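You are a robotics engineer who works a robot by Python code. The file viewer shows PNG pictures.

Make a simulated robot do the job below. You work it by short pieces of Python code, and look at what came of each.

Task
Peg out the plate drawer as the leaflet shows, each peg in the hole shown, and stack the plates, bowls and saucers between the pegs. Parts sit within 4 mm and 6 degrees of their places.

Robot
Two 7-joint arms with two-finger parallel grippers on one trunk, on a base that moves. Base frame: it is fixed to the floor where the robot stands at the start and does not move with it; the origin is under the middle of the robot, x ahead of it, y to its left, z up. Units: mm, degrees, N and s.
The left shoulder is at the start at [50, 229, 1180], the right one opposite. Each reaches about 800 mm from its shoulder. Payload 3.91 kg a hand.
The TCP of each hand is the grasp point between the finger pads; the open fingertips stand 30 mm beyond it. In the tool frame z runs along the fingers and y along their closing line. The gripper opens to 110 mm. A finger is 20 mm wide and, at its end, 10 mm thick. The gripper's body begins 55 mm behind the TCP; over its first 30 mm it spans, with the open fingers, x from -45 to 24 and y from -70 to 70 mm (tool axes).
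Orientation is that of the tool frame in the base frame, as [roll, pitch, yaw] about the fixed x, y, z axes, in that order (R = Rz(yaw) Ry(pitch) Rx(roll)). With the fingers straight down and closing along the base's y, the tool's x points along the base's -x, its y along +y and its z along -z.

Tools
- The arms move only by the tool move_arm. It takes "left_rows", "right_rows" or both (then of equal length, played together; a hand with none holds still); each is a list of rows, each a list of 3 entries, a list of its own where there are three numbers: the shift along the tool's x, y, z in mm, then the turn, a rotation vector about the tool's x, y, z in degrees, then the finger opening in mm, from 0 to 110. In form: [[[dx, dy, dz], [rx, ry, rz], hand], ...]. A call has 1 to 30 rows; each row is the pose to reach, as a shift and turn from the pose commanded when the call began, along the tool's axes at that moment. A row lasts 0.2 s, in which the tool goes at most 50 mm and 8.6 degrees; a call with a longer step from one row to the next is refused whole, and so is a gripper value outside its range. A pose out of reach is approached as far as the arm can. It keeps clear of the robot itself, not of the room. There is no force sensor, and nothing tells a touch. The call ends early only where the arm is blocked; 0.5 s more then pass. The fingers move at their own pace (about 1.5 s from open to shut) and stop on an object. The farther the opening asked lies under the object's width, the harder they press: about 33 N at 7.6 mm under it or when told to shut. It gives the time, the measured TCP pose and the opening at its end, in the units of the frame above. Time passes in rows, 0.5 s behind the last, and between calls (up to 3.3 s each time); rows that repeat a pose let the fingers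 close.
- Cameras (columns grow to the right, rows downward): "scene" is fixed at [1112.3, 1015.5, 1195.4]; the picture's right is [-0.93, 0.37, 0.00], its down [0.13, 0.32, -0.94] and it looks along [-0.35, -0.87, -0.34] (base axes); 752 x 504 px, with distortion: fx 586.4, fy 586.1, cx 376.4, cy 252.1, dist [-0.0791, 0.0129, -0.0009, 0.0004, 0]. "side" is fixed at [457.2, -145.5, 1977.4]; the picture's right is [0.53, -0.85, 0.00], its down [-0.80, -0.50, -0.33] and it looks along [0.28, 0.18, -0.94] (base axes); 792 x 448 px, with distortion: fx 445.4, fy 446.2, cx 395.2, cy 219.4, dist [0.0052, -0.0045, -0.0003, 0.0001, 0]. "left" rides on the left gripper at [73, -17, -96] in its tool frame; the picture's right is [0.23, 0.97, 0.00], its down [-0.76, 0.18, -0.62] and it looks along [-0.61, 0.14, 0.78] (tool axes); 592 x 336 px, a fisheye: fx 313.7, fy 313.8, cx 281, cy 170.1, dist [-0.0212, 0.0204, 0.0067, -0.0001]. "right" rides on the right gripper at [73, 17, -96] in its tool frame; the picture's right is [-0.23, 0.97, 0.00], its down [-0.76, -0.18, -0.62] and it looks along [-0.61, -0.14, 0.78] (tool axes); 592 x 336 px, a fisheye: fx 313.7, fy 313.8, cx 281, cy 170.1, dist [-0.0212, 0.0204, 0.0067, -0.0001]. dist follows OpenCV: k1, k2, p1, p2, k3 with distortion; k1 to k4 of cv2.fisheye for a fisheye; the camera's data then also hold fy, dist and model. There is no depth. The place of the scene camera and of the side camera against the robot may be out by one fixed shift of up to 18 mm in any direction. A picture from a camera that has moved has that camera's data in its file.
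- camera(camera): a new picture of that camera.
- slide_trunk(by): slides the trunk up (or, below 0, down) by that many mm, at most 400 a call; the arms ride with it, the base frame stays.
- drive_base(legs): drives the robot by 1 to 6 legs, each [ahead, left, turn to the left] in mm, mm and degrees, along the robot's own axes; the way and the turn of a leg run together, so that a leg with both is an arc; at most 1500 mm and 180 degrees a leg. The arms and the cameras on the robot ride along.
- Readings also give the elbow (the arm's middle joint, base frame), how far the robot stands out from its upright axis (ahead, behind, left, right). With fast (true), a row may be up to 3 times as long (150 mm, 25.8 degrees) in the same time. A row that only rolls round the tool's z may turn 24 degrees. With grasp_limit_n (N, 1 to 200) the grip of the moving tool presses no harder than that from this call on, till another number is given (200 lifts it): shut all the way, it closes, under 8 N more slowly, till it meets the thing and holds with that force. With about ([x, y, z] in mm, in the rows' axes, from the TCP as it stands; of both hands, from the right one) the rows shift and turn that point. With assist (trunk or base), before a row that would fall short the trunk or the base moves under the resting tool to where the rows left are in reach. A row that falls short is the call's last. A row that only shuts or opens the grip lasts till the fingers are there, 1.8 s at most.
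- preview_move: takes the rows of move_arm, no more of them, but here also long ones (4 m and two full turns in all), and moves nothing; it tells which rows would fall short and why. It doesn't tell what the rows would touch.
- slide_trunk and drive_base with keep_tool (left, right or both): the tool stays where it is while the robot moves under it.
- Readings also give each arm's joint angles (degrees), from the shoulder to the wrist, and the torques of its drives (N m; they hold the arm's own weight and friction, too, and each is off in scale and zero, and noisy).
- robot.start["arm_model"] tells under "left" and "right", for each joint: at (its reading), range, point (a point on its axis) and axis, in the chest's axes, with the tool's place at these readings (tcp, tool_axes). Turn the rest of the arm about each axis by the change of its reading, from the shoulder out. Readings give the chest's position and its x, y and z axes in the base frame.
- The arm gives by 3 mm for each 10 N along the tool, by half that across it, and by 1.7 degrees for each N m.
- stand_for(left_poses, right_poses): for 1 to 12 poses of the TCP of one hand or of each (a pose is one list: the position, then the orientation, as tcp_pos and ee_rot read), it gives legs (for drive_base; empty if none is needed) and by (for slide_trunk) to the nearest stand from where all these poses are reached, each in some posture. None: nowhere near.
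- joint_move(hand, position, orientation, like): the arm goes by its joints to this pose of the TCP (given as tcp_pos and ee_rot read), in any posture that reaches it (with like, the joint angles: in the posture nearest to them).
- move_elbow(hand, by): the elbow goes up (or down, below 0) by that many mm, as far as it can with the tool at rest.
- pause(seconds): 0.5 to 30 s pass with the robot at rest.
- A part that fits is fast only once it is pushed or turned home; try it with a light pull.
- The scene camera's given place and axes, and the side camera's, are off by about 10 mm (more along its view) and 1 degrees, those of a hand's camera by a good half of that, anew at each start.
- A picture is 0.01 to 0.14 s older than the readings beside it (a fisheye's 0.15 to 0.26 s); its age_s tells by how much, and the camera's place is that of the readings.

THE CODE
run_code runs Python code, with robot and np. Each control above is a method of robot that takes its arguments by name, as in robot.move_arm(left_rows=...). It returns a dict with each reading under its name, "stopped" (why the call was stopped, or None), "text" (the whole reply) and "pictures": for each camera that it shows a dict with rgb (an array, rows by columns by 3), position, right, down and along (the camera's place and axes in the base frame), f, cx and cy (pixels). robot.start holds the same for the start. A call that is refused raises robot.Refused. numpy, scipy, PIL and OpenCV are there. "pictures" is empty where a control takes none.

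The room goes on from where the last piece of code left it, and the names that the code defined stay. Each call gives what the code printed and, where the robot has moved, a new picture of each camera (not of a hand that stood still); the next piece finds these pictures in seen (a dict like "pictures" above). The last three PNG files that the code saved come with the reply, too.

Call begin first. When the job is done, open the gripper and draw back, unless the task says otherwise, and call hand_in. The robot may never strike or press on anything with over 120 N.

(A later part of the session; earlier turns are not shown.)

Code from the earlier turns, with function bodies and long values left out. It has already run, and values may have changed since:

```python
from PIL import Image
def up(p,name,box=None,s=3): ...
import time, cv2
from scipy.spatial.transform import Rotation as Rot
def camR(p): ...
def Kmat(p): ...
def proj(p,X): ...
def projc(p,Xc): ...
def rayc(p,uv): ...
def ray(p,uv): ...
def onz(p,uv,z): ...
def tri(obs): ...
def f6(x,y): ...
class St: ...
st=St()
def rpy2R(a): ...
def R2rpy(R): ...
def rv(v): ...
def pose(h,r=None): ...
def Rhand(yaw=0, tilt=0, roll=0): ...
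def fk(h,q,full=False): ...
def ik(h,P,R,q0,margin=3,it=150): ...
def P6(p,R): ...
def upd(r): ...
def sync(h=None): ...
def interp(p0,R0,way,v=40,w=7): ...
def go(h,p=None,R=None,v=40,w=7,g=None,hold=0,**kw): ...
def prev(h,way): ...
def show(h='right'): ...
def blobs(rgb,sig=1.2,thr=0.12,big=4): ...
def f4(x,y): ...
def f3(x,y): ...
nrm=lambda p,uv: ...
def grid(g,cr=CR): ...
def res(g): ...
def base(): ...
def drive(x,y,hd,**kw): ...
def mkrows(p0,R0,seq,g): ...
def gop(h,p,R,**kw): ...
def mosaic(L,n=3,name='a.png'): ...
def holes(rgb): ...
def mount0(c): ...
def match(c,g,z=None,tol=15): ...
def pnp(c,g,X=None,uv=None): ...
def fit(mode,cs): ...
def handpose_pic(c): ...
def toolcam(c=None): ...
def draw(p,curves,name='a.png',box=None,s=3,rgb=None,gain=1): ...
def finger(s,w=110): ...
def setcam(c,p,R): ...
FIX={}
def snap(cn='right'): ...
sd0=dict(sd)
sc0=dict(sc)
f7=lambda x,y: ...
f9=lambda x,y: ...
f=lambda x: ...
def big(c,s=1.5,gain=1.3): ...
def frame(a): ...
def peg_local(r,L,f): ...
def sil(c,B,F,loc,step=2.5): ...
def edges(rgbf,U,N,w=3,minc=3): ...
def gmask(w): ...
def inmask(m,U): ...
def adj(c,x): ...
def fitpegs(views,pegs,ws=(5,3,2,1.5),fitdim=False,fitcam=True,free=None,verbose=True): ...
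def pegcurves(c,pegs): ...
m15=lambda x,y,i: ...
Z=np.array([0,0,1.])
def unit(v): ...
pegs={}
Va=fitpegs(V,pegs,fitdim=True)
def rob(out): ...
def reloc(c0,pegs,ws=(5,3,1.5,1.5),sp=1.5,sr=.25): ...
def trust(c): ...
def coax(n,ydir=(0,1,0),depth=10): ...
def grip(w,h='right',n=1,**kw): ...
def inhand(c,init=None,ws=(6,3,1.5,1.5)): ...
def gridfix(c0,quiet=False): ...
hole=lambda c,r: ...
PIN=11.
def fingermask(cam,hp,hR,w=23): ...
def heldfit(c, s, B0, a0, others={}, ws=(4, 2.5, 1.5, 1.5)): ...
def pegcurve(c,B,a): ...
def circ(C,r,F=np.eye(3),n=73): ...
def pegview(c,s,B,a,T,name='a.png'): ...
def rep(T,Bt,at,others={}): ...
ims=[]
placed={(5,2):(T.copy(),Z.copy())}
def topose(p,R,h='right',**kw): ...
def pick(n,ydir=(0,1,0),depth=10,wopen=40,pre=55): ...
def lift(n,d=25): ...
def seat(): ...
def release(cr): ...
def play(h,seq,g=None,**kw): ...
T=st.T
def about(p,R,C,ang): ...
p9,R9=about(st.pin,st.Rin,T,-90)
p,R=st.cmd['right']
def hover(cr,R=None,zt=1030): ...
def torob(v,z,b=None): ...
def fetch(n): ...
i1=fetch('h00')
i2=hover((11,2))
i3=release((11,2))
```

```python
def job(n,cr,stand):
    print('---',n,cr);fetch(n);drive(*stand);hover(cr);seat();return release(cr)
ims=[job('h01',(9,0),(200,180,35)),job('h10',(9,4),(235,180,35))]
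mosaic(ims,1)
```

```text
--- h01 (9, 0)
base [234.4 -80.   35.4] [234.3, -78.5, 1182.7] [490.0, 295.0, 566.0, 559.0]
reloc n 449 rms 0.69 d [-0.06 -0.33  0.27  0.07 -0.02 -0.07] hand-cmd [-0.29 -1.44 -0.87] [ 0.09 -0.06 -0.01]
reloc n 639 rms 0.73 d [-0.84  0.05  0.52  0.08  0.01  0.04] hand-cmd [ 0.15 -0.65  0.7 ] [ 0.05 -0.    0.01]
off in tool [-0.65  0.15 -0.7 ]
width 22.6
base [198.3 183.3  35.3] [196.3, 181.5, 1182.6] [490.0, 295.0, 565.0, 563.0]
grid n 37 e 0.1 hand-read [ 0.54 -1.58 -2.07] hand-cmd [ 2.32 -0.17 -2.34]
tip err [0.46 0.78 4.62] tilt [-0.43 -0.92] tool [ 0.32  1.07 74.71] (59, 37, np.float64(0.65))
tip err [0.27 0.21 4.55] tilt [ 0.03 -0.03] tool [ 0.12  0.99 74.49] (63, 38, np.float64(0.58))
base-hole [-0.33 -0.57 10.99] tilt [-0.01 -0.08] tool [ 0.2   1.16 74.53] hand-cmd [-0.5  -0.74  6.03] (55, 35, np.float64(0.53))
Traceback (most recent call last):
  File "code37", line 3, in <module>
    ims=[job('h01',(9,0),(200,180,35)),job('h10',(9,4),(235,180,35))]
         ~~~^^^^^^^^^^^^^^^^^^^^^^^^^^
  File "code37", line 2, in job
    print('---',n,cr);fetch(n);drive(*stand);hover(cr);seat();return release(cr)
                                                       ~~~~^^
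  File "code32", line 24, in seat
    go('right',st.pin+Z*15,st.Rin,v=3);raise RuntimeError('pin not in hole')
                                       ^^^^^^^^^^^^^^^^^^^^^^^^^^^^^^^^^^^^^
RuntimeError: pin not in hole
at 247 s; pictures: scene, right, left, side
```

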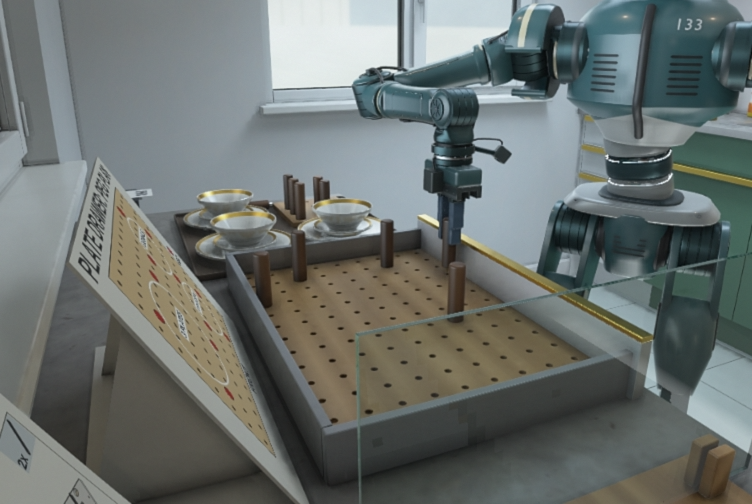

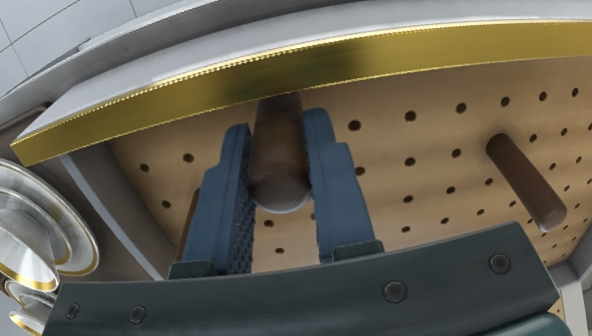

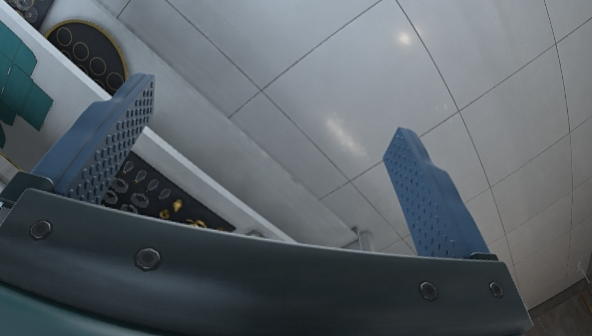

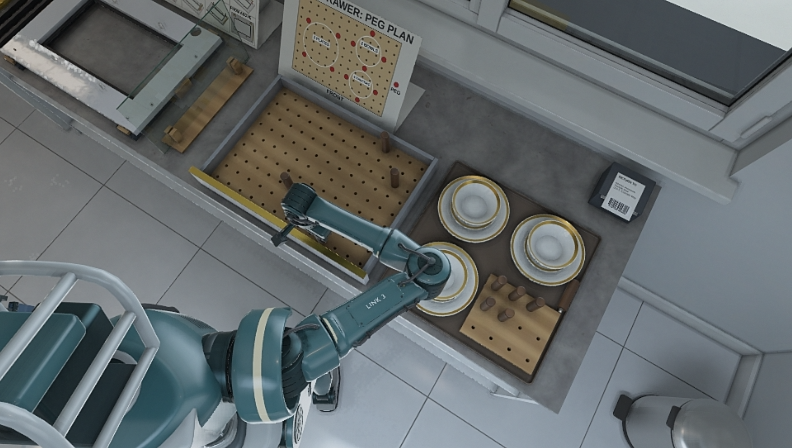

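```python
p,R=st.cmd['right'];T2=hole(9,2)
go('right',p+Z*5,R,v=5);go('right',[T2[0]-10,T2[1],p[2]+5],R,v=15,hold=2)
st.Bt=np.array([0.2,0.1,75.]);st.at=-Z
for k in range(2):
    c=gridfix(snap());s=snap('scene');B,a,info=heldfit(c,s,st.Bt,st.at,placed);st.Bt,st.at=c['hR'].T@(B-c['hp']),c['hR'].T@a;print(st.Bt,np.degrees(st.at[:2]),info)
i1=pegview(c,s,B,a,T2,None);trust(c)
T=hole(9,0);p=T+Z*(PIN+4)-Rhand(0,0)@st.Bt;Rn=Rhand(0,0)
go('right',p+Z*4,Rn,v=15)
for it in range(6):
    go('right',p,Rn,v=6,hold=2);c=gridfix(snap(),True);B=c['hp']+c['hR']@st.Bt;a=c['hR']@st.at;e=B-PIN*a-T;trust(c);print(e,np.degrees(a[:2]))
    if np.hypot(*e[:2])<.4: break
    p,Rn=c['hp']-np.r_[e[:2]*.7,0],c['hR']
s=snap('scene');i2=pegview(c,s,B,a,T,None);mosaic([i1,i2],1)
st.pin=c['hp']+np.r_[-e[:2]*.5,T[2]-B[2]];st.Rin=c['hR'];st.T=T
def rep2():
    c=gridfix(snap(),True);B=c['hp']+c['hR']@st.Bt;print('base-hole',B-st.T);return B-st.T
go('right',st.pin+Z*6,st.Rin,v=2,hold=1);d=rep2()
if d[2]<8.5: go('right',st.pin-Z*6,st.Rin,v=2,hold=1);d=rep2()
```

```text
grid n 40 e 0.11 hand-read [ 0.88 -1.71 -0.58] hand-cmd [0.51 1.13 0.42]
[ 0.05  0.11 74.97] [-0.31 -0.28] (115, 55, np.float64(0.56), array([-0.24, -0.17]))
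grid n 43 e 0.12 hand-read [ 0.88 -1.75 -0.62] hand-cmd [0.52 1.09 0.38]
[ 0.12  0.1  74.9 ] [-0.56 -0.37] (116, 53, np.float64(0.55), array([-0.25, -0.17]))
[-0.76 -2.38  4.61] [ 0.67 -0.31]
[-0.2  -0.6   3.71] [ 0.73 -0.33]
[-0.03 -0.49  4.8 ] [ 0.69 -0.33]
[-0.6   0.94  3.74] [ 0.69 -0.32]
[ 0.04 -0.54  3.5 ] [ 0.69 -0.34]
[-0.61  0.84  4.41] [ 0.71 -0.33]
base-hole [ 0.25 -0.16  7.49]
base-hole [ 0.8  -0.26 -0.23]
at 257 s; pictures: scene, right, side, a.png
```

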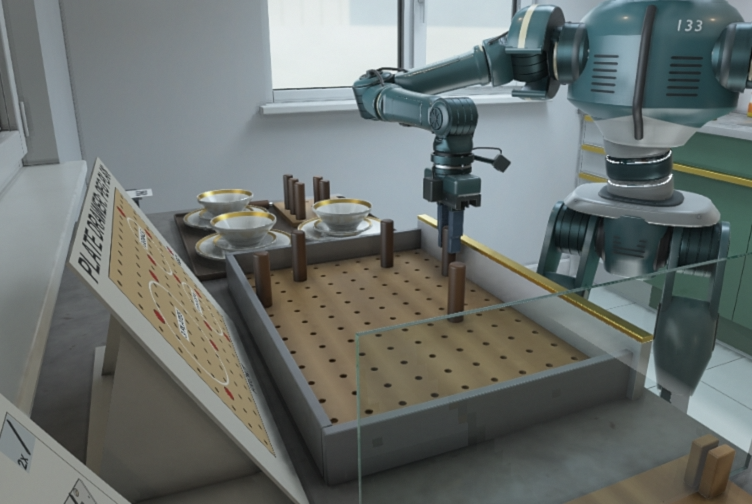

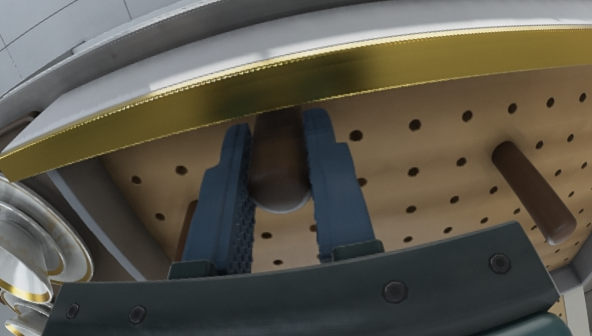

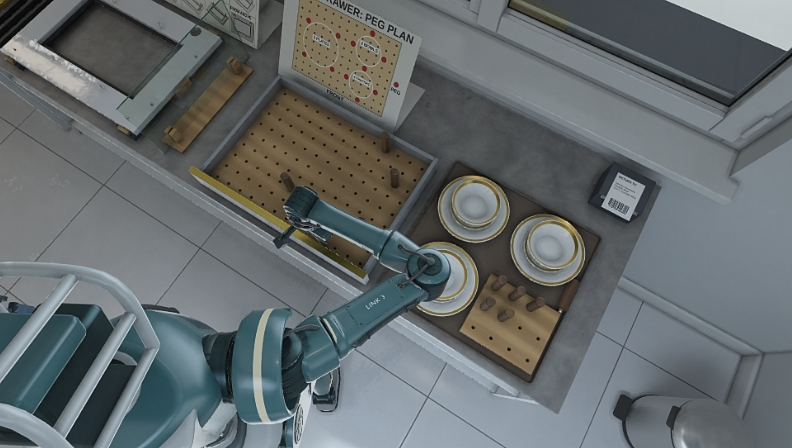

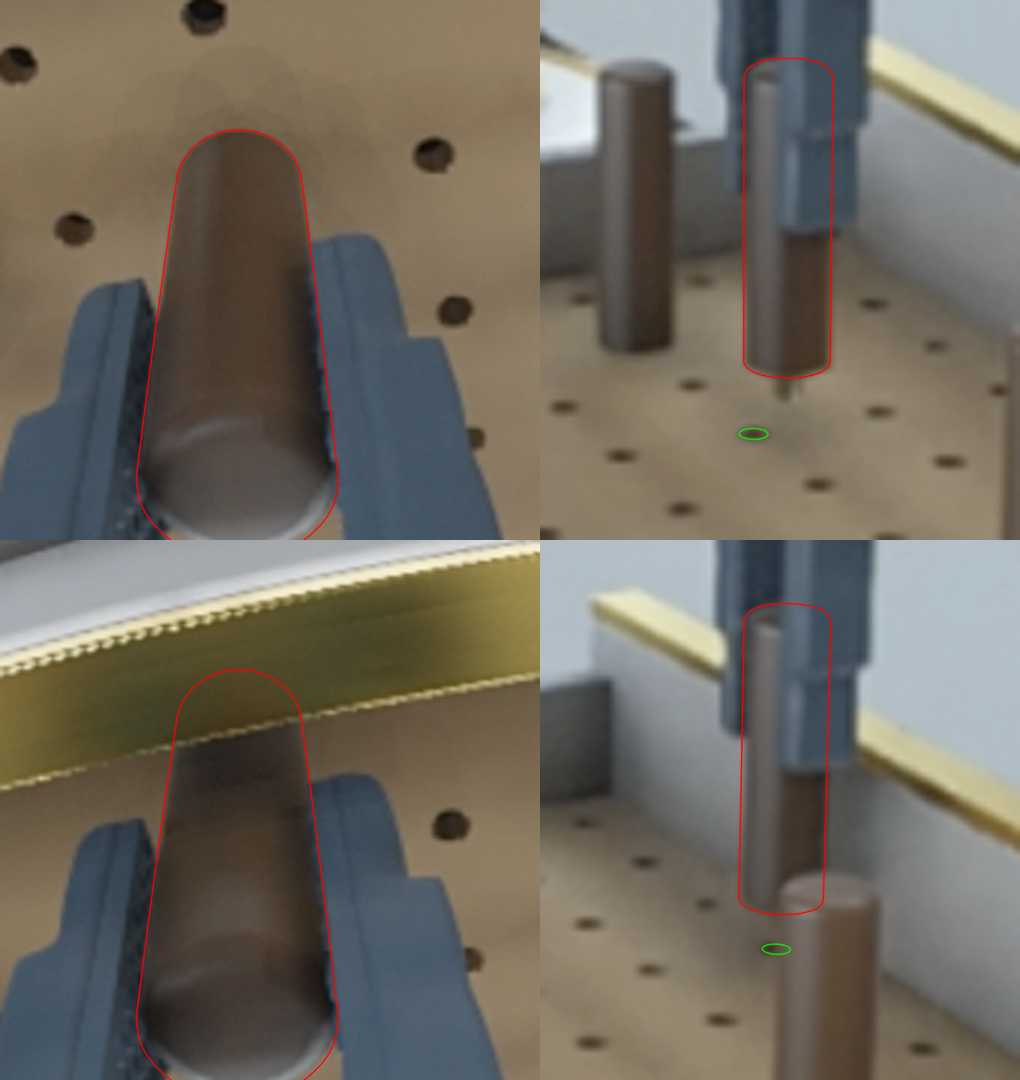

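```python
ims=[release((9,0))]
try:
    ims.append(job('h10',(9,4),(235,180,35)));ims.append(job('h11',(7,6),(240,260,35)))
finally: mosaic(ims,1)
```

```text
--- h10 (9, 4)
base [228.  -80.6  35.8] [229.3, -81.5, 1186.3] [490.0, 295.0, 566.0, 560.0]
reloc n 347 rms 0.68 d [-0.61  0.68 -0.39 -0.07  0.01  0.11] hand-cmd [-0.11 -1.82 -0.26] [-0.16  0.1   0.19]
reloc n 358 rms 0.83 d [-0.02  0.06  0.17  0.22 -0.15 -0.09] hand-cmd [ 1.21  0.28 -0.6 ] [ 0.18 -0.15 -0.01]
off in tool [0.28 1.21 0.6 ]
reloc n 369 rms 0.77 d [-0.27 -0.33 -0.27  0.3  -0.07 -0.13] hand-cmd [-0.61 -0.66 -0.76] [ 0.25 -0.11  0.03]
off in tool [-0.66 -0.61  0.75]
width 22.6
base [238.3 183.1  34.6] [234.9, 180.8, 1185.0] [492.0, 295.0, 566.0, 561.0]
grid n 41 e 0.12 hand-read [ 0.27 -1.52 -0.62] hand-cmd [ 3.25 -0.43 -1.44]
tip err [0.61 0.44 3.67] tilt [-0.05 -0.15] tool [-0.24  0.23 74.29] (114, 59, np.float64(0.67))
tip err [ 0.29 -0.46  3.71] tilt [-0.08 -0.18] tool [-0.24  0.22 74.35] (114, 58, np.float64(0.7))
tip err [-0.67 -0.17  3.67] tilt [-0.18 -0.14] tool [-0.16  0.25 74.17] (114, 58, np.float64(0.69))
tip err [-0.76 -0.03  3.66] tilt [-0.11 -0.18] tool [-0.19  0.26 74.19] (114, 58, np.float64(0.69))
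tip err [-0.75 -0.06  3.72] tilt [-0.09 -0.15] tool [-0.16  0.23 74.17] (114, 59, np.float64(0.69))
tip err [ 0.26 -0.44  3.42] tilt [-0.05 -0.2 ] tool [-0.25  0.24 74.29] (114, 58, np.float64(0.68))
base-hole [ 0.54 -0.18  5.28] tilt [-0.17 -0.09] tool [-0.26  0.23 74.55] hand-cmd [0.49 0.18 0.53] (113, 58, np.float64(0.74))
base-hole [ 0.57 -0.16 -0.08] tilt [-0.04 -0.14] tool [-0.22  0.25 74.38] hand-cmd [0.43 0.15 6.01] (114, 58, np.float64(0.61))
--- h11 (7, 6)
base [231.1 -81.4  34.8] [230.5, -82.9, 1184.8] [492.0, 295.0, 566.0, 559.0]
reloc n 304 rms 0.66 d [-0.08  0.43 -0.13 -0.06  0.08  0.07] hand-cmd [ 0.65 -0.23  0.47] [-0.09 -0.1   0.21]
reloc n 429 rms 0.74 d [-0.51  0.88  0.73 -0.1   0.14  0.1 ] hand-cmd [ 0.13 -0.23  0.02] [ 0.17  0.38 -0.24]
off in tool [-0.23  0.13 -0.02]
width 22.8
base [238.5 262.3  35.4] [240.6, 261.5, 1187.5] [493.0, 295.0, 566.0, 560.0]
grid n 34 e 0.14 hand-read [ 1.41  0.03 -0.69] hand-cmd [ 1.47 -1.35 -0.78]
tip err [0.25 0.89 4.78] tilt [-0.67 -0.14] tool [-0.35  0.08 74.59] (113, 64, np.float64(0.63))
tip err [-0.2   0.05  4.57] tilt [-0.64 -0.14] tool [-0.31  0.11 74.4 ] (113, 63, np.float64(0.63))
base-hole [0.32 0.16 5.24] tilt [-1.13  0.08] tool [-0.53  0.04 75.19] hand-cmd [0.14 0.36 1.02] (111, 65, np.float64(0.71))
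base-hole [ 0.21  0.26 -0.23] tilt [-0.75 -0.06] tool [-0.37  0.11 74.67] hand-cmd [0.29 0.32 6.04] (113, 64, np.float64(0.59))
at 326 s; pictures: scene, right, left, side, a.png
```

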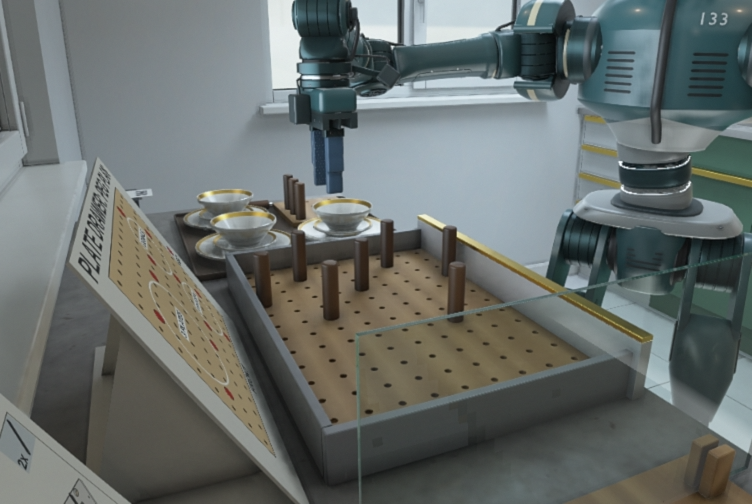

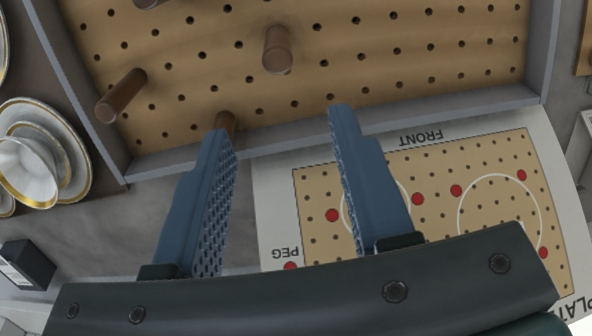

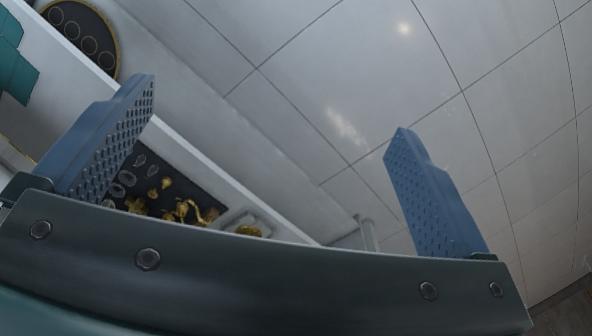

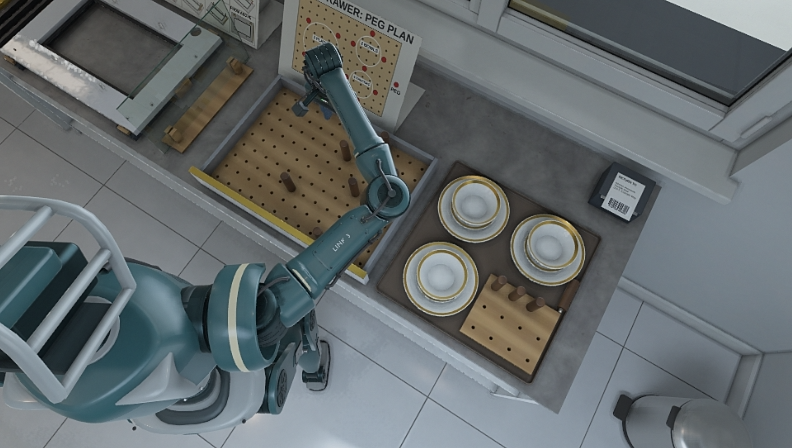

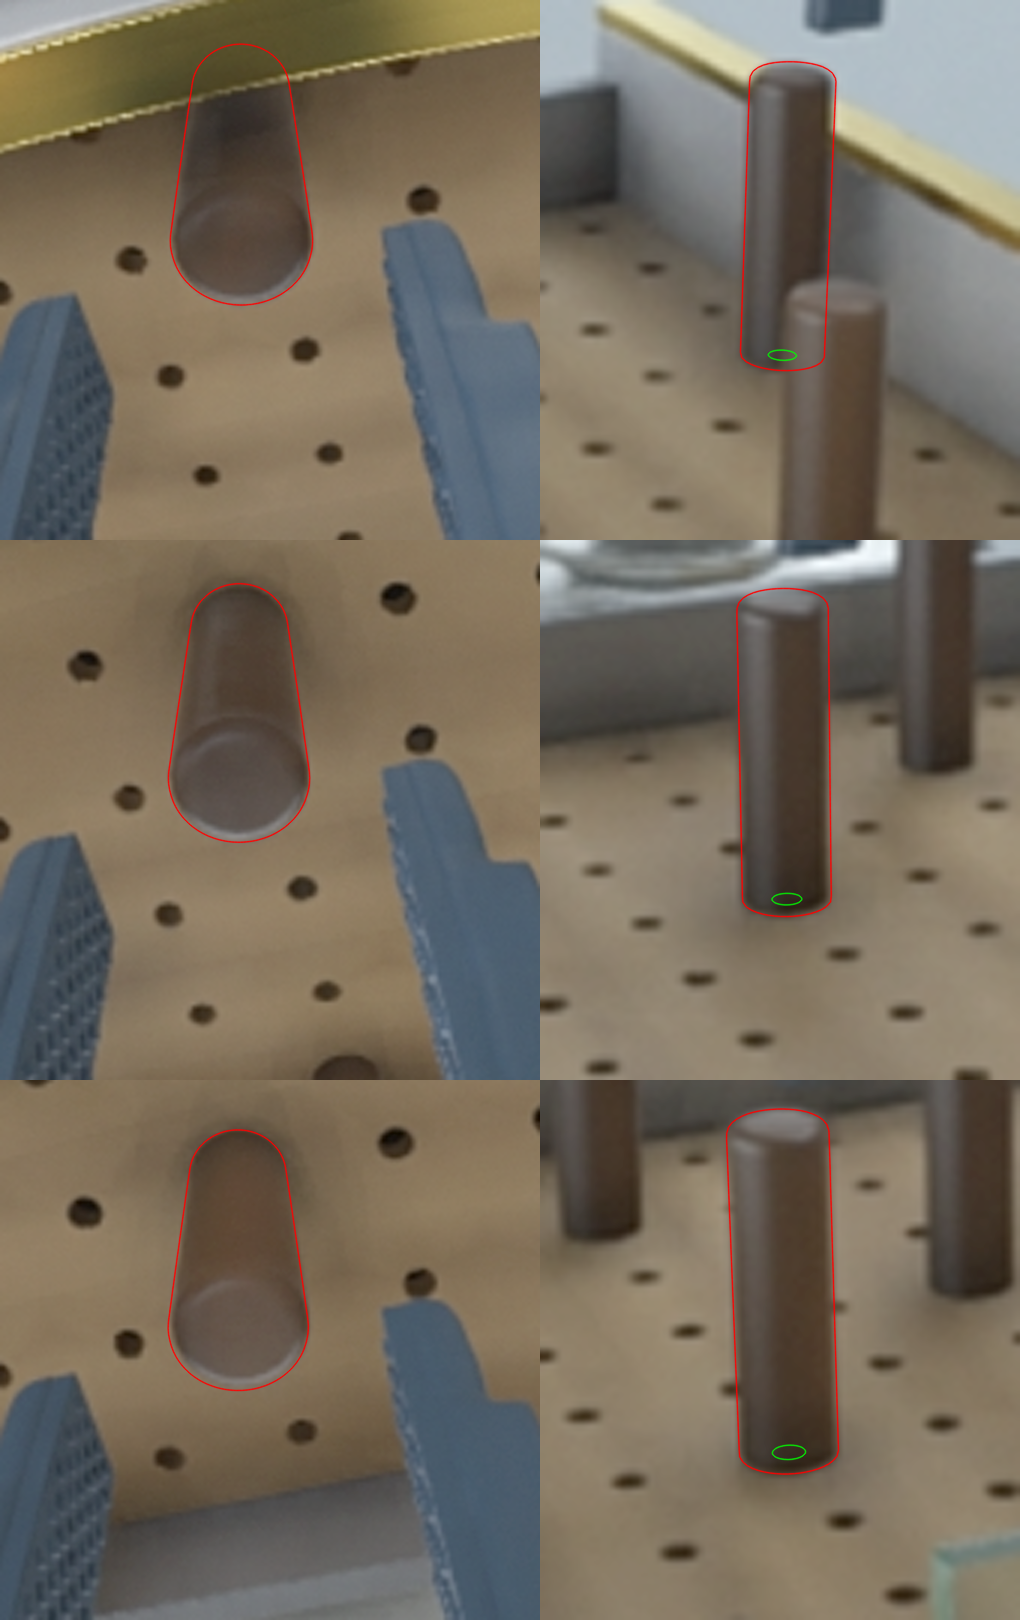

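```python
ims=[]
try:
    ims.append(job('h20',(7,2),(225,250,35)));ims.append(job('h21',(5,6),(240,340,35)));ims.append(job('h22',(1,6),(240,480,35)))
finally:
    if ims: mosaic(ims,1)
```

```text
--- h20 (7, 2)
base [233.1 -85.8  35.1] [231.9, -83.5, 1189.0] [487.0, 295.0, 565.0, 562.0]
reloc n 232 rms 0.57 d [-1.34 -0.21 -0.25  0.07  0.07  0.24] hand-cmd [-0.05  0.58 -0.02] [-0.19 -0.2   0.25]
reloc n 223 rms 0.71 d [-0.32 -0.83 -0.17  0.18 -0.15  0.16] hand-cmd [ 0.7   0.38 -0.81] [0.18 0.12 0.21]
off in tool [0.38 0.7  0.81]
reloc n 223 rms 0.69 d [-1.6  -0.01  0.56  0.12 -0.15  0.21] hand-cmd [ 0.11  0.5  -0.85] [ 0.17  0.05 -0.31]
off in tool [0.5  0.11 0.85]
width 22.9
base [226.6 242.4  35.6] [225.4, 246.0, 1190.2] [491.0, 295.0, 566.0, 560.0]
grid n 55 e 0.13 hand-read [ 1.9  -1.08  0.39] hand-cmd [ 1.   -1.13  0.17]
tip err [-0.42 -0.63  2.83] tilt [0.25 0.  ] tool [-1.43  0.16 74.34] (112, 61, np.float64(0.62))
tip err [0.29 0.33 2.87] tilt [0.24 0.  ] tool [-1.39  0.13 74.46] (112, 61, np.float64(0.63))
base-hole [0.49 0.25 5.86] tilt [-0.18  0.14] tool [-1.43  0.12 74.62] hand-cmd [0.28 0.06 1.02] (111, 61, np.float64(0.67))
base-hole [-0.   -0.23  0.01] tilt [0.   0.01] tool [-1.27  0.17 74.4 ] hand-cmd [-0.3  -0.48  5.95] (113, 60, np.float64(0.59))
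--- h21 (5, 6)
base [233.1 -78.6  36.1] [233.2, -76.0, 1194.4] [486.0, 295.0, 566.0, 562.0]
reloc n 201 rms 0.62 d [-1.47 -0.27 -0.35  0.01 -0.06  0.22] hand-cmd [ 1.39 -2.89 -2.63] [-0.06  0.06  0.19]
reloc n 242 rms 0.71 d [-1.25 -0.43 -0.28  0.11  0.03  0.19] hand-cmd [-0.83  0.04  0.67] [0.05 0.13 0.16]
off in tool [ 0.04 -0.83 -0.67]
reloc n 240 rms 0.64 d [-0.16 -0.25  0.72  0.03 -0.23  0.02] hand-cmd [-0.16 -0.14  0.41] [-0.01 -0.41 -0.38]
off in tool [-0.15 -0.16 -0.41]
width 22.7
base [244.9 348.1  35.5] [243.9, 342.0, 1194.9] [491.0, 295.0, 566.0, 561.0]
grid n 33 e 0.14 hand-read [ 2.05 -0.93 -1.02] hand-cmd [-1.34 -0.6  -2.  ]
tip err [0.29 0.18 4.12] tilt [-0.13  0.08] tool [-0.07  0.07 75.28] (115, 72, np.float64(0.72))
base-hole [ 0.75 -0.03  5.65] tilt [-0.48  0.25] tool [-0.33 -0.04 76.  ] hand-cmd [ 0.4  -0.06  1.38] (111, 71, np.float64(0.77))
base-hole [ 0.7   0.1  -0.11] tilt [-0.22  0.05] tool [-0.2   0.04 75.76] hand-cmd [ 0.22 -0.02  6.38] (115, 70, np.float64(0.72))
--- h22 (1, 6)
base [218.2 -85.5  35.4] [219.7, -85.8, 1195.7] [495.0, 295.0, 567.0, 558.0]
reloc n 150 rms 0.54 d [-0.76 -0.18  0.1   0.09 -0.05  0.05] hand-cmd [ 0.78 -2.29 -0.22] [ 0.03 -0.29  0.08]
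reloc n 204 rms 0.61 d [-0.84 -1.41 -0.22  0.22 -0.07  0.12] hand-cmd [-0.34 -0.47 -1.48] [0.29 0.17 0.17]
off in tool [-0.48 -0.34  1.48]
width 22.8
base [245.7 467.2  36.3] [248.1, 468.8, 1196.6] [490.0, 295.0, 566.0, 561.0]
grid n 23 e 0.12 hand-read [-0.41 -0.4  -0.65] hand-cmd [-0.22 -0.17 -0.04]
tip err [-0.17  0.23  2.58] tilt [ 0.25 -0.17] tool [-0.46  0.1  73.92] (113, 83, np.float64(0.61))
base-hole [0.21 0.3  6.4 ] tilt [ 0.13 -0.15] tool [-0.53  0.1  73.95] hand-cmd [0.15 0.2  1.43] (113, 77, np.float64(0.63))
base-hole [0.4  0.02 0.41] tilt [-0.13 -0.33] tool [-0.33  0.19 73.51] hand-cmd [-0.05 -0.35  6.  ] (114, 73, np.float64(0.7))
at 423 s; pictures: scene, right, left, side, a.png
```

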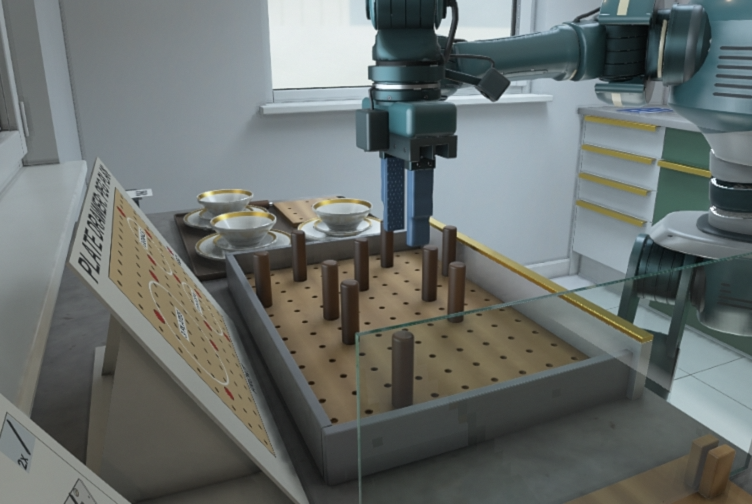

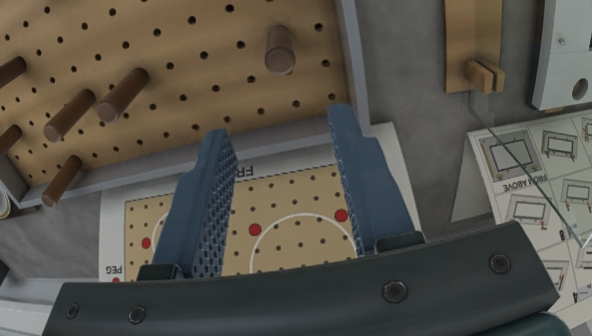

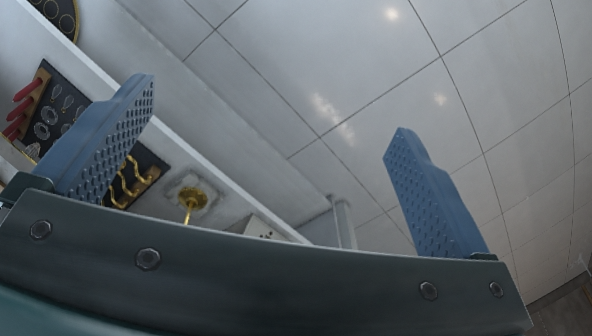

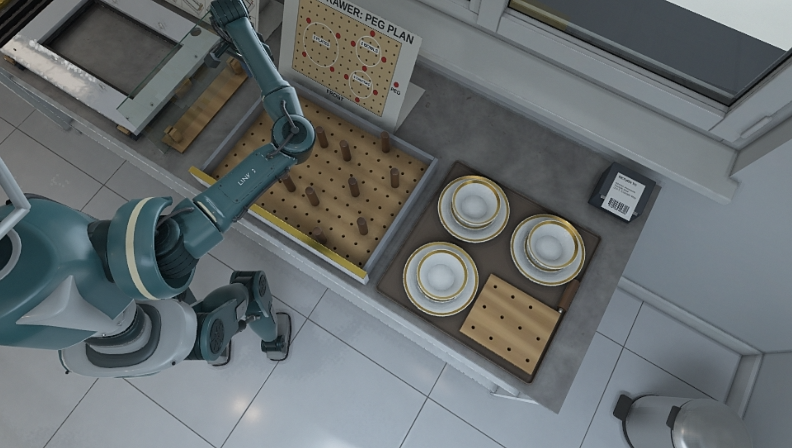

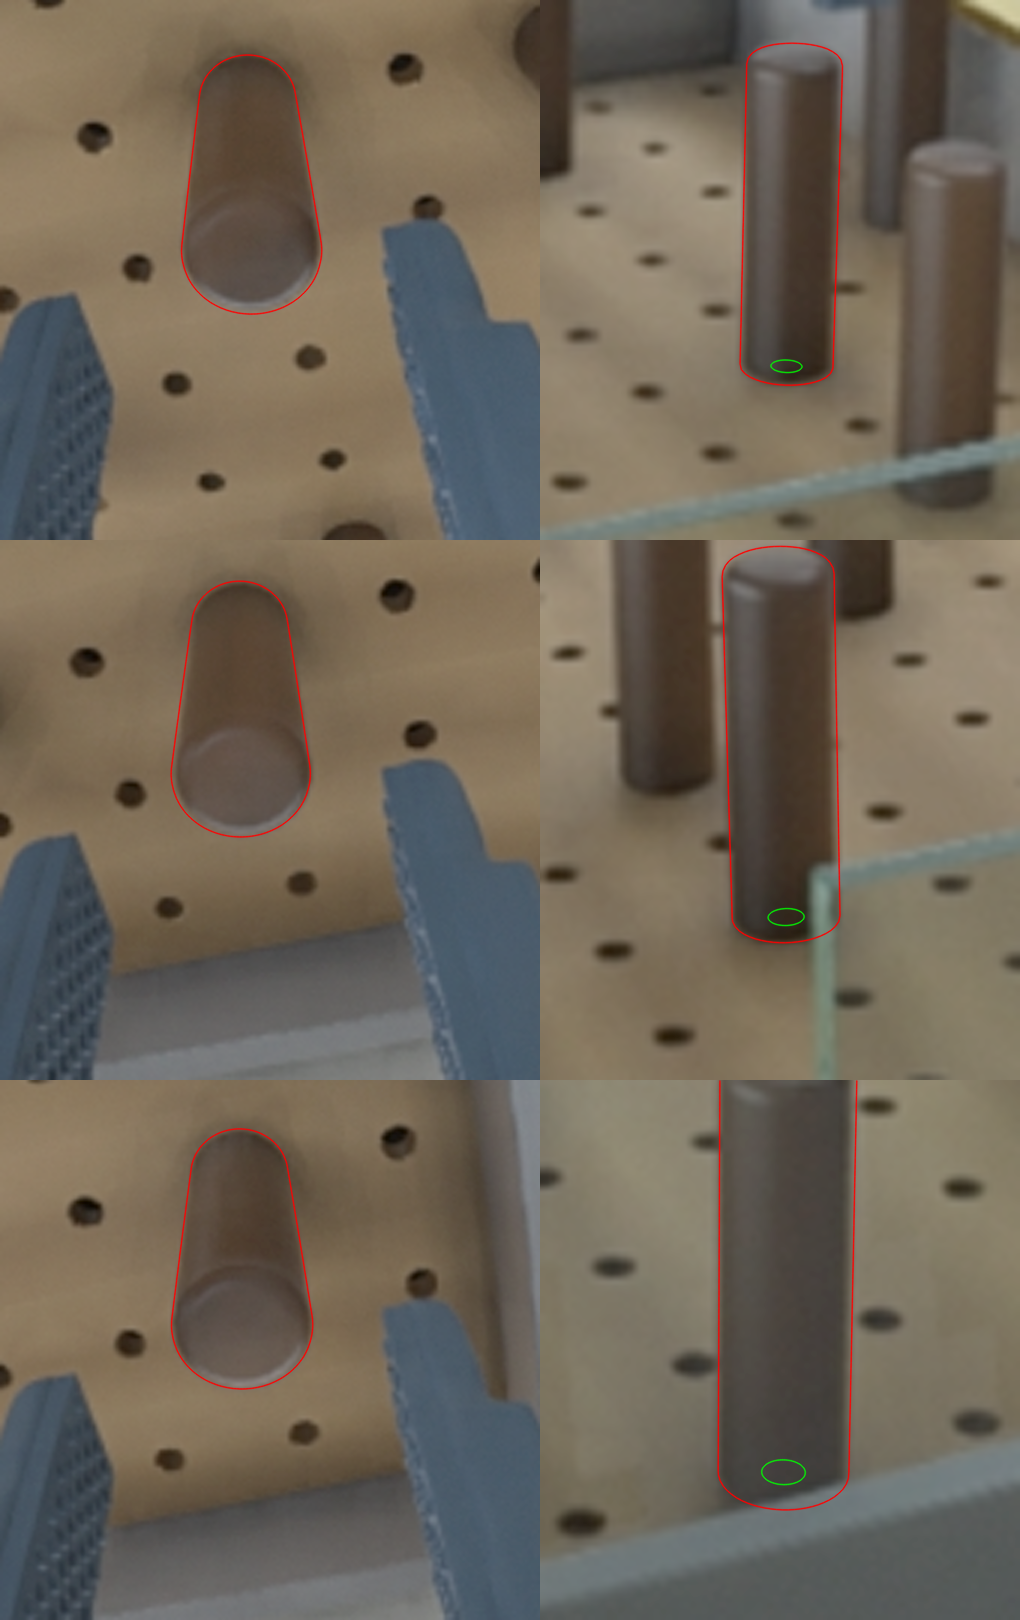

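```python
topose(torob([430,-300],1050),Rhand(0,0))
drive(20,20,0)
topose([500,-250,1000],Rhand(0,30),g=110)
W=[]
for p,R in [([535,-140,900],Rhand(0,55)),([545,-140,835],Rhand(0,62)),([545,-280,835],Rhand(0,62)),([545,-442,838],Rhand(0,62)),([545,-442,920],Rhand(0,45))]:
    try: gop('right',p,R,hold=3,v=25)
    except RuntimeError as e: print(e); continue
    show();W.append(snap())
mosaic([big(c)[::-1,::-1] for c in W],2)
```

```text
base [25.3 22.8  0.2] [23.5, 22.3, 1196.7] [482.0, 295.0, 567.0, 561.0]
right hand would fall short: row 1 (row 1: joint 3, 5 at its end (1 is at the shoulder); short by 19.0 mm and 4.0 degrees; another posture of the arm reaches the last pose; with assist the robot looks for a place from which the rows are in reach)
right hand would fall short: row 1 (row 1: joint 5 at its end (1 is at the shoulder); short by 89.0 mm and 14.0 degrees; another posture of the arm reaches the last pose; with assist the robot looks for a place from which the rows are in reach)
right hand would fall short: row 1 (row 1: joint 5 at its end (1 is at the shoulder); short by 64.0 mm and 12.0 degrees; another posture of the arm reaches the last pose; with assist the robot looks for a place from which the rows are in reach)
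right [ 544.3 -442.7  836.8] [-179.7, 61.8, -179.7] g 109.7 err [-0.7 -0.7 -1.2] [-0.14  0.2   0.04] q [2.7, 60.6, -24.2, 87.1, -164.9, 12.1, -131.6] elb [99.3, -470.3, 1037.5]
right [ 544.5 -442.5  919. ] [-179.8, 45.0, -179.6] g 109.7 err [-0.5 -0.5 -1. ] [-0.14 -0.    0.26] q [25.1, 75.9, -40.4, 96.6, -124.3, 35.1, -152.7] elb [125.2, -504.9, 1124.3]
at 435 s; pictures: scene, right, left, side, a.png
```

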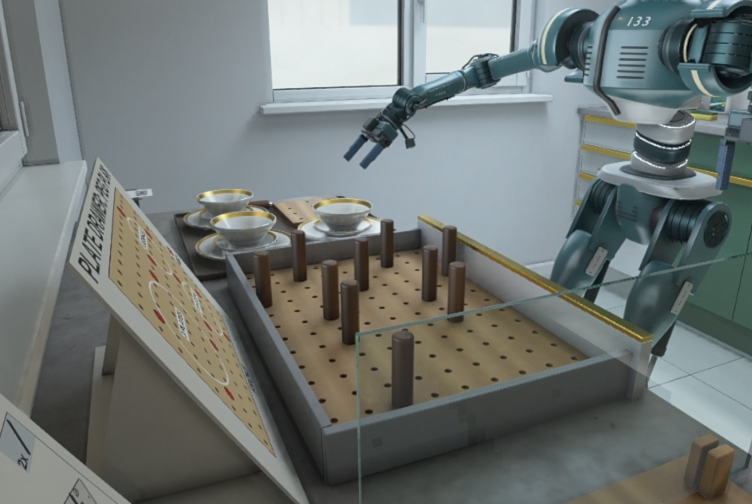

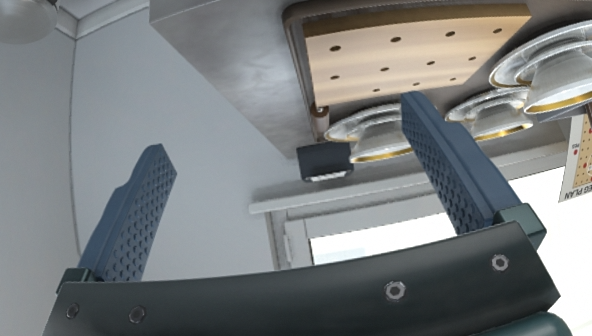

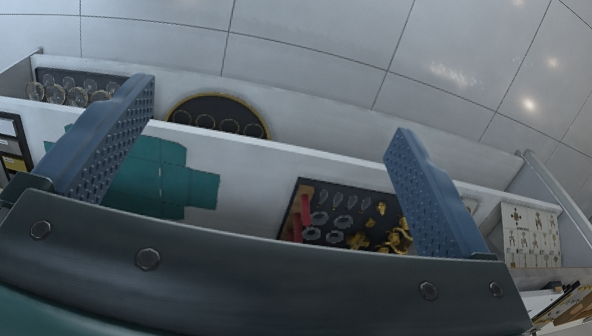

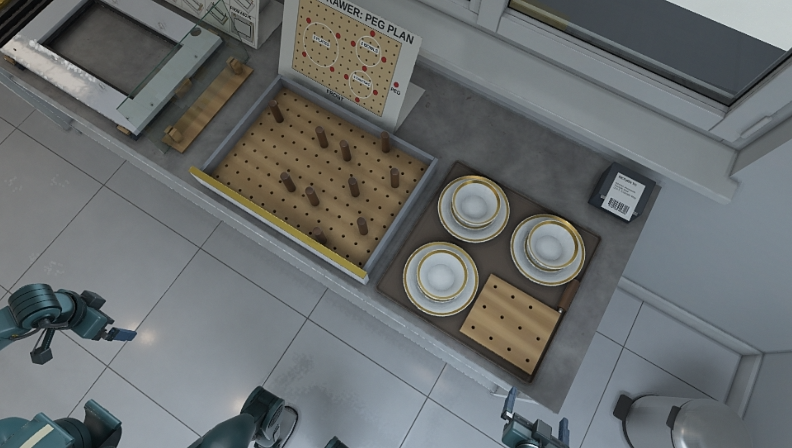

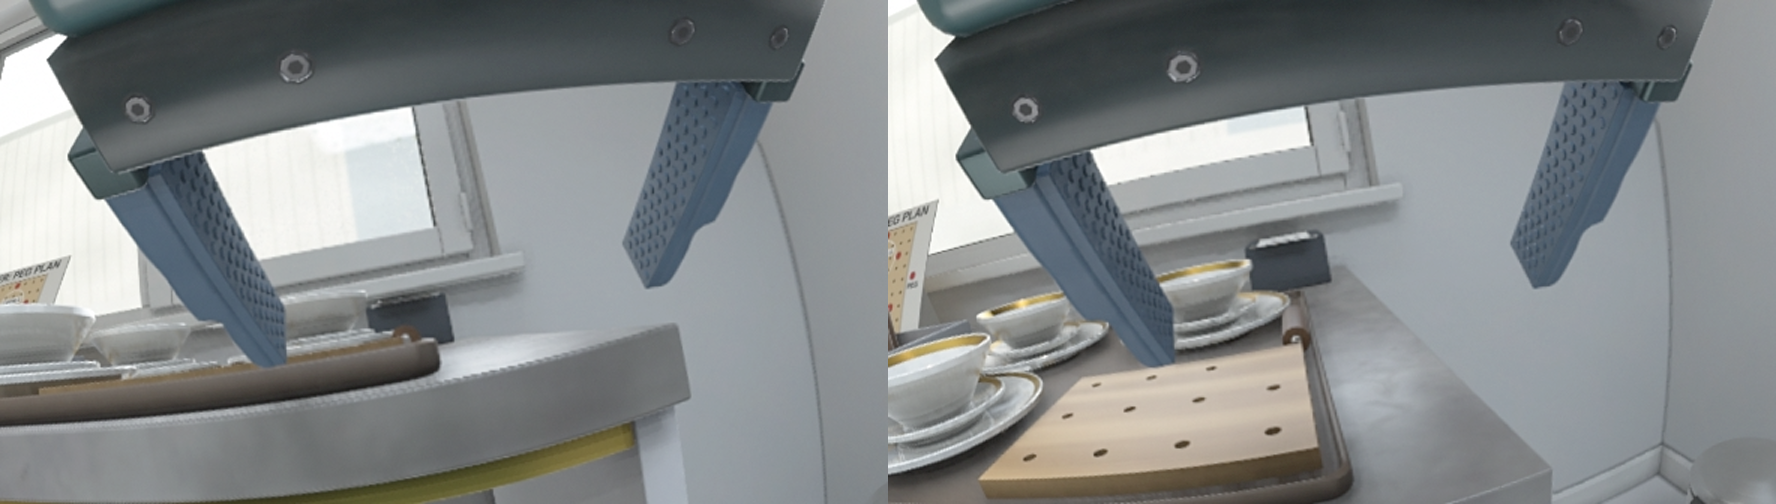

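```python
go('right',[530,-442,920],Rhand(0,45))
drive(20,320,0);sync()
for p,R in [([548,-138,900],Rhand(0,50)),([548,-138,850],Rhand(0,58)),([548,-138,836],Rhand(0,58))]:
    try: gop('right',p,R,hold=3,v=25)
    except RuntimeError as e: print(e); continue
    show();W.append(snap());print(W[-1]['position'])
def virt(c,C,up=Z,f=900,size=(900,420),gain=1.2):
    al=unit(np.array(C)-c['position']);ri=unit(np.cross(al,up));dn=np.cross(al,ri)
    v=dict(position=c['position'],right=ri,down=dn,along=al,f=f,fy=f,cx=size[0]/2,cy=size[1]/2,dist=np.zeros(5),model='radial')
    x,y=np.meshgrid(np.arange(size[0]),np.arange(size[1]));D=((x-v['cx'])/f)[...,None]*ri+((y-v['cy'])/f)[...,None]*dn+al
    uv=proj(c,c['position']+D.reshape(-1,3)*100).reshape(size[1],size[0],2).astype(np.float32)
    v['rgb']=cv2.remap(c['rgb'],uv[...,0],uv[...,1],cv2.INTER_CUBIC);return v
mosaic([virt(c,[716,-120,838],f=1600,size=(1300,520)) for c in W[2:]],1)
```

```text
base [ 16.8 316.3  -0.1] [18.3, 316.7, 1197.5] [535.0, 295.0, 566.0, 592.0]
right [ 547.  -136.6  901.5] [179.8, 50.2, 179.8] g 109.7 err [-1.   1.4  1.5] [ 0.13 -0.2  -0.05] q [21.3, 72.5, -39.3, 95.8, -136.2, 29.4, -144.0] elb [122.5, -204.9, 1105.9]
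[ 432.53 -120.08  903.29]
right [ 550.  -138.3  849.5] [179.9, 58.3, 179.9] g 109.7 err [ 2.  -0.3 -0.5] [ 0.05 -0.3  -0.02] q [9.9, 63.7, -31.6, 89.0, -157.5, 17.6, -133.9] elb [111.9, -186.5, 1055.4]
[ 436.03 -122.06  835.55]
right [ 550.  -139.3  836.4] [179.9, 58.3, 179.9] g 109.7 err [ 2.  -1.3  0.4] [ 0.05 -0.3  -0.02] q [8.1, 60.5, -28.6, 86.9, -155.5, 16.9, -139.3] elb [107.7, -176.7, 1041.6]
[ 435.83 -121.76  821.65]
at 442 s; pictures: scene, right, left, side, a.png
```

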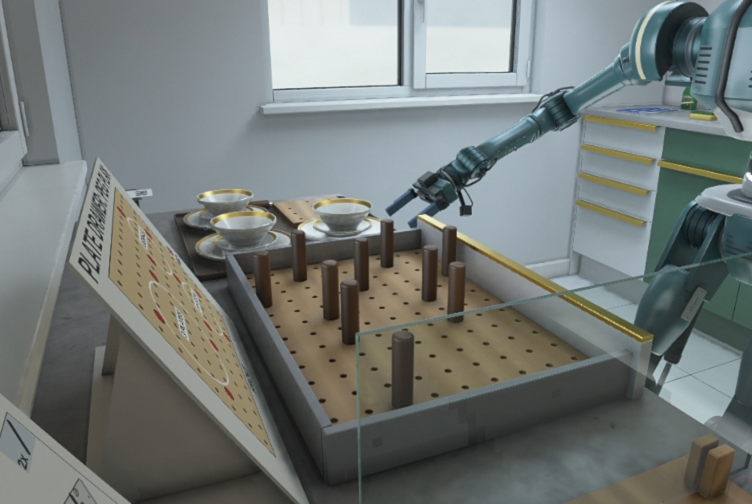

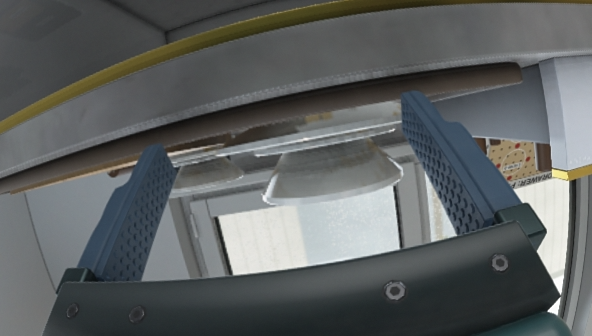

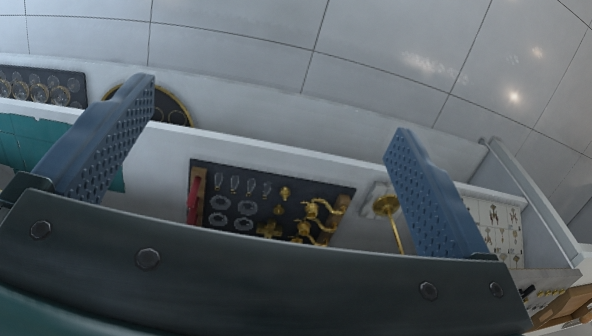

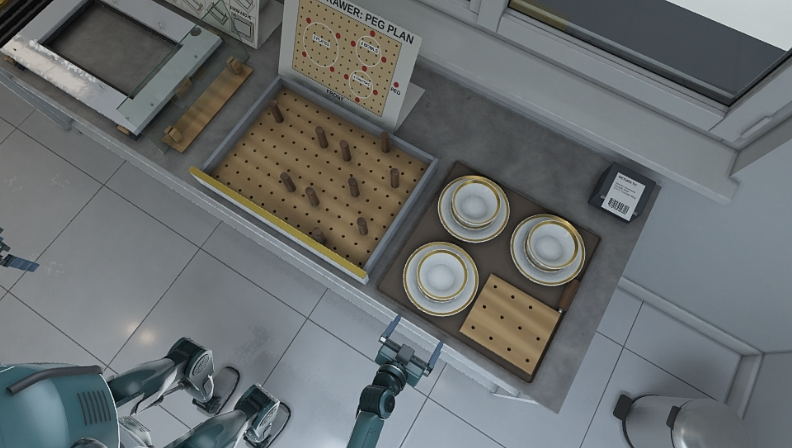

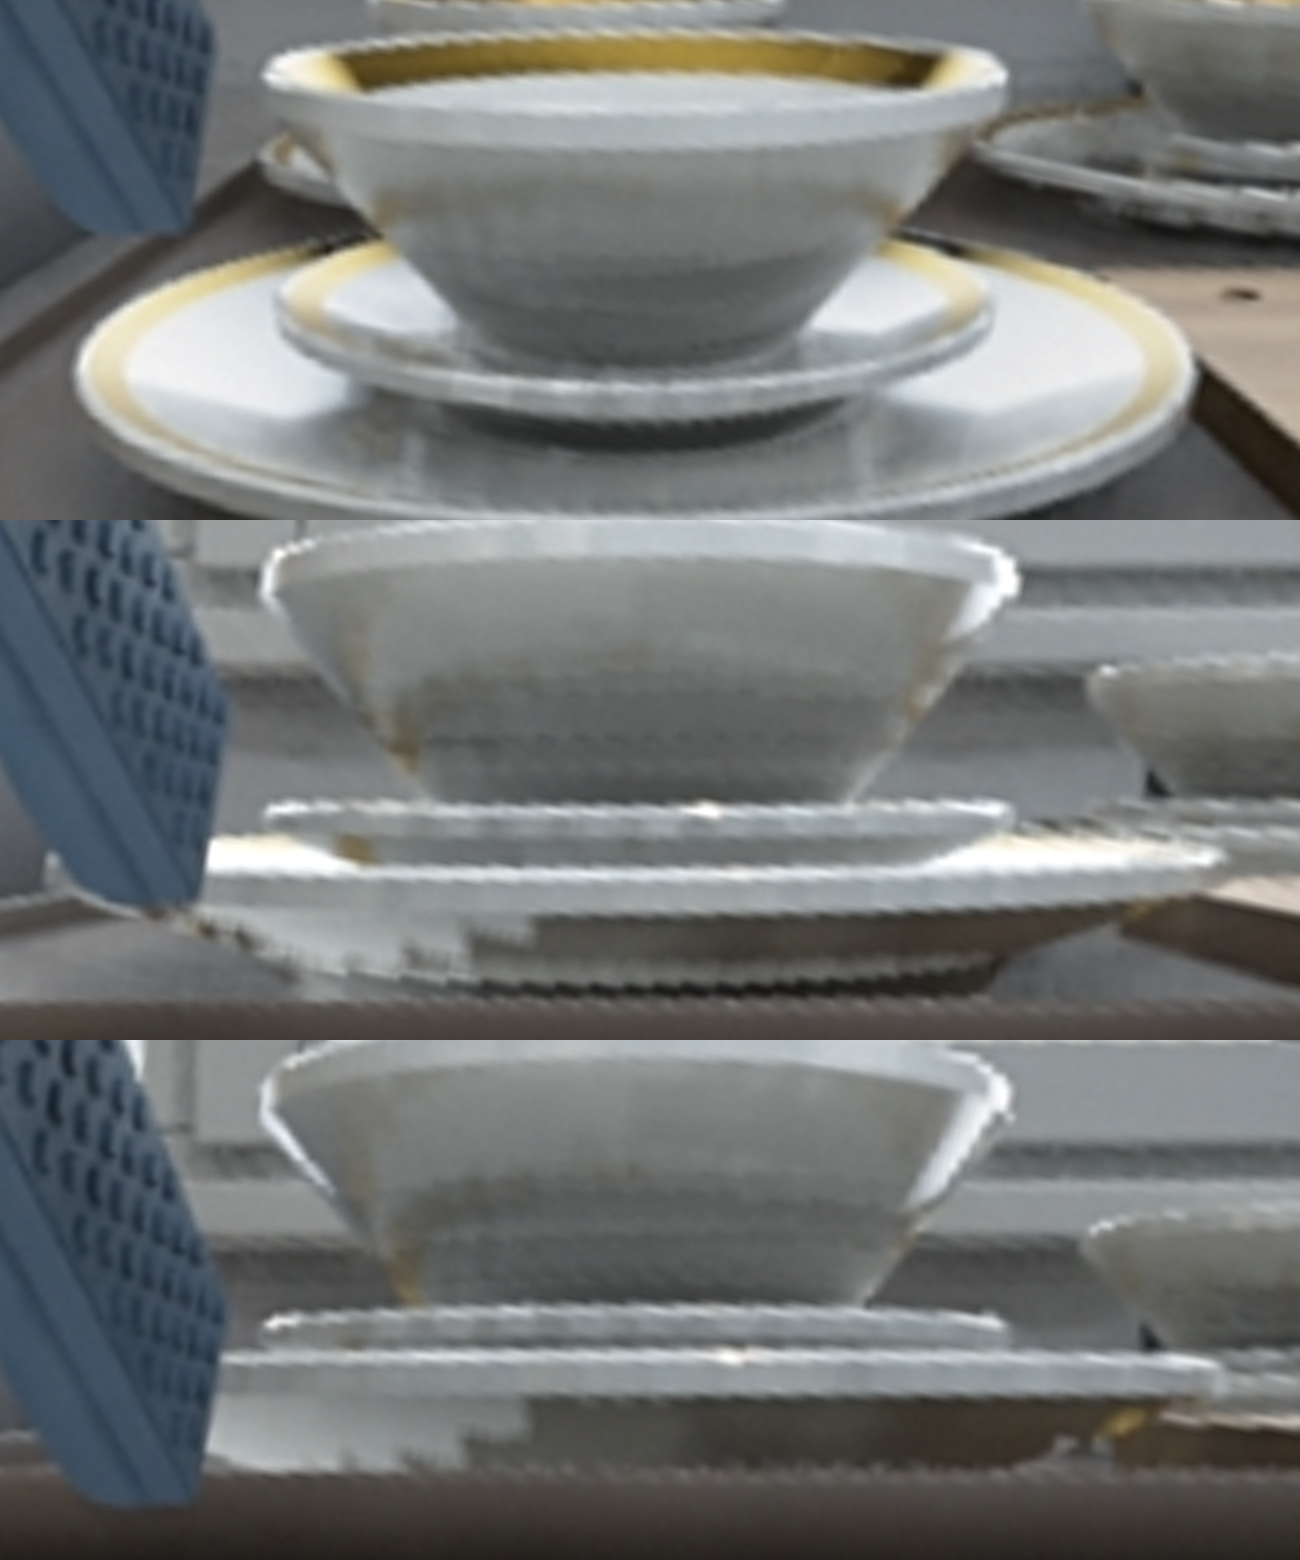

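```python
z6=lambda x,y:(230+(x+.5)/6-.5,60+(y+.5)/6-.5)
print('holder corner',onz(Va[3],[z6(782,240),z6(797,5),z6(30,273)],817))
print('rim outer/inner',onz(Va[3],[z6(850,200),z6(822,200),z6(500,362),z6(500,335)],813.5))
print('tray corners',onz(sd0,[(457,161),(601,237),(531,383),(377,287)],813))
print('glass',tri([(sc0,(357,334)),(sd0,(222,62))]))
c=dict(seen['side']);setcam(c,*FIX['side']);up(c,'b.png',(120,0,300,170),5)
# dish rims by circle fit over the calibrated views
dish={'bA':[716,-121,875,64.5],'bB':[935,-102,875,64.5],'bC':[937,-320,875,64.5],'pA':[716,-121,825,96],'pB':[935,-102,825,96],'pC':[937,-320,825,96],'sA':[716,-121,834,64],'sB':[935,-102,834,64],'sC':[937,-320,834,64]}
draw(c,[circ(v[:3],v[3]) for v in dish.values()],'a.png',(390,160,600,330),6);
```

```text
holder corner [[ 627.39 -421.33  817.  ]
 [ 666.65 -421.13  817.  ]
 [ 626.74 -303.35  817.  ]]
rim outer/inner [[ 632.73 -432.96  813.5 ]
 [ 632.73 -428.31  813.5 ]
 [ 604.61 -376.9   813.5 ]
 [ 609.62 -376.89  813.5 ]]
tray corners [[1036.88    8.98  813.  ]
 [1040.91 -429.72  813.  ]
 [ 611.02 -432.58  813.  ]
 [ 611.91    9.15  813.  ]]
glass (array([928.88, 651.6 , 973.96]), [47.727930640766175, 47.72793064076613])
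at 442 s; pictures: b.png, a.png
```

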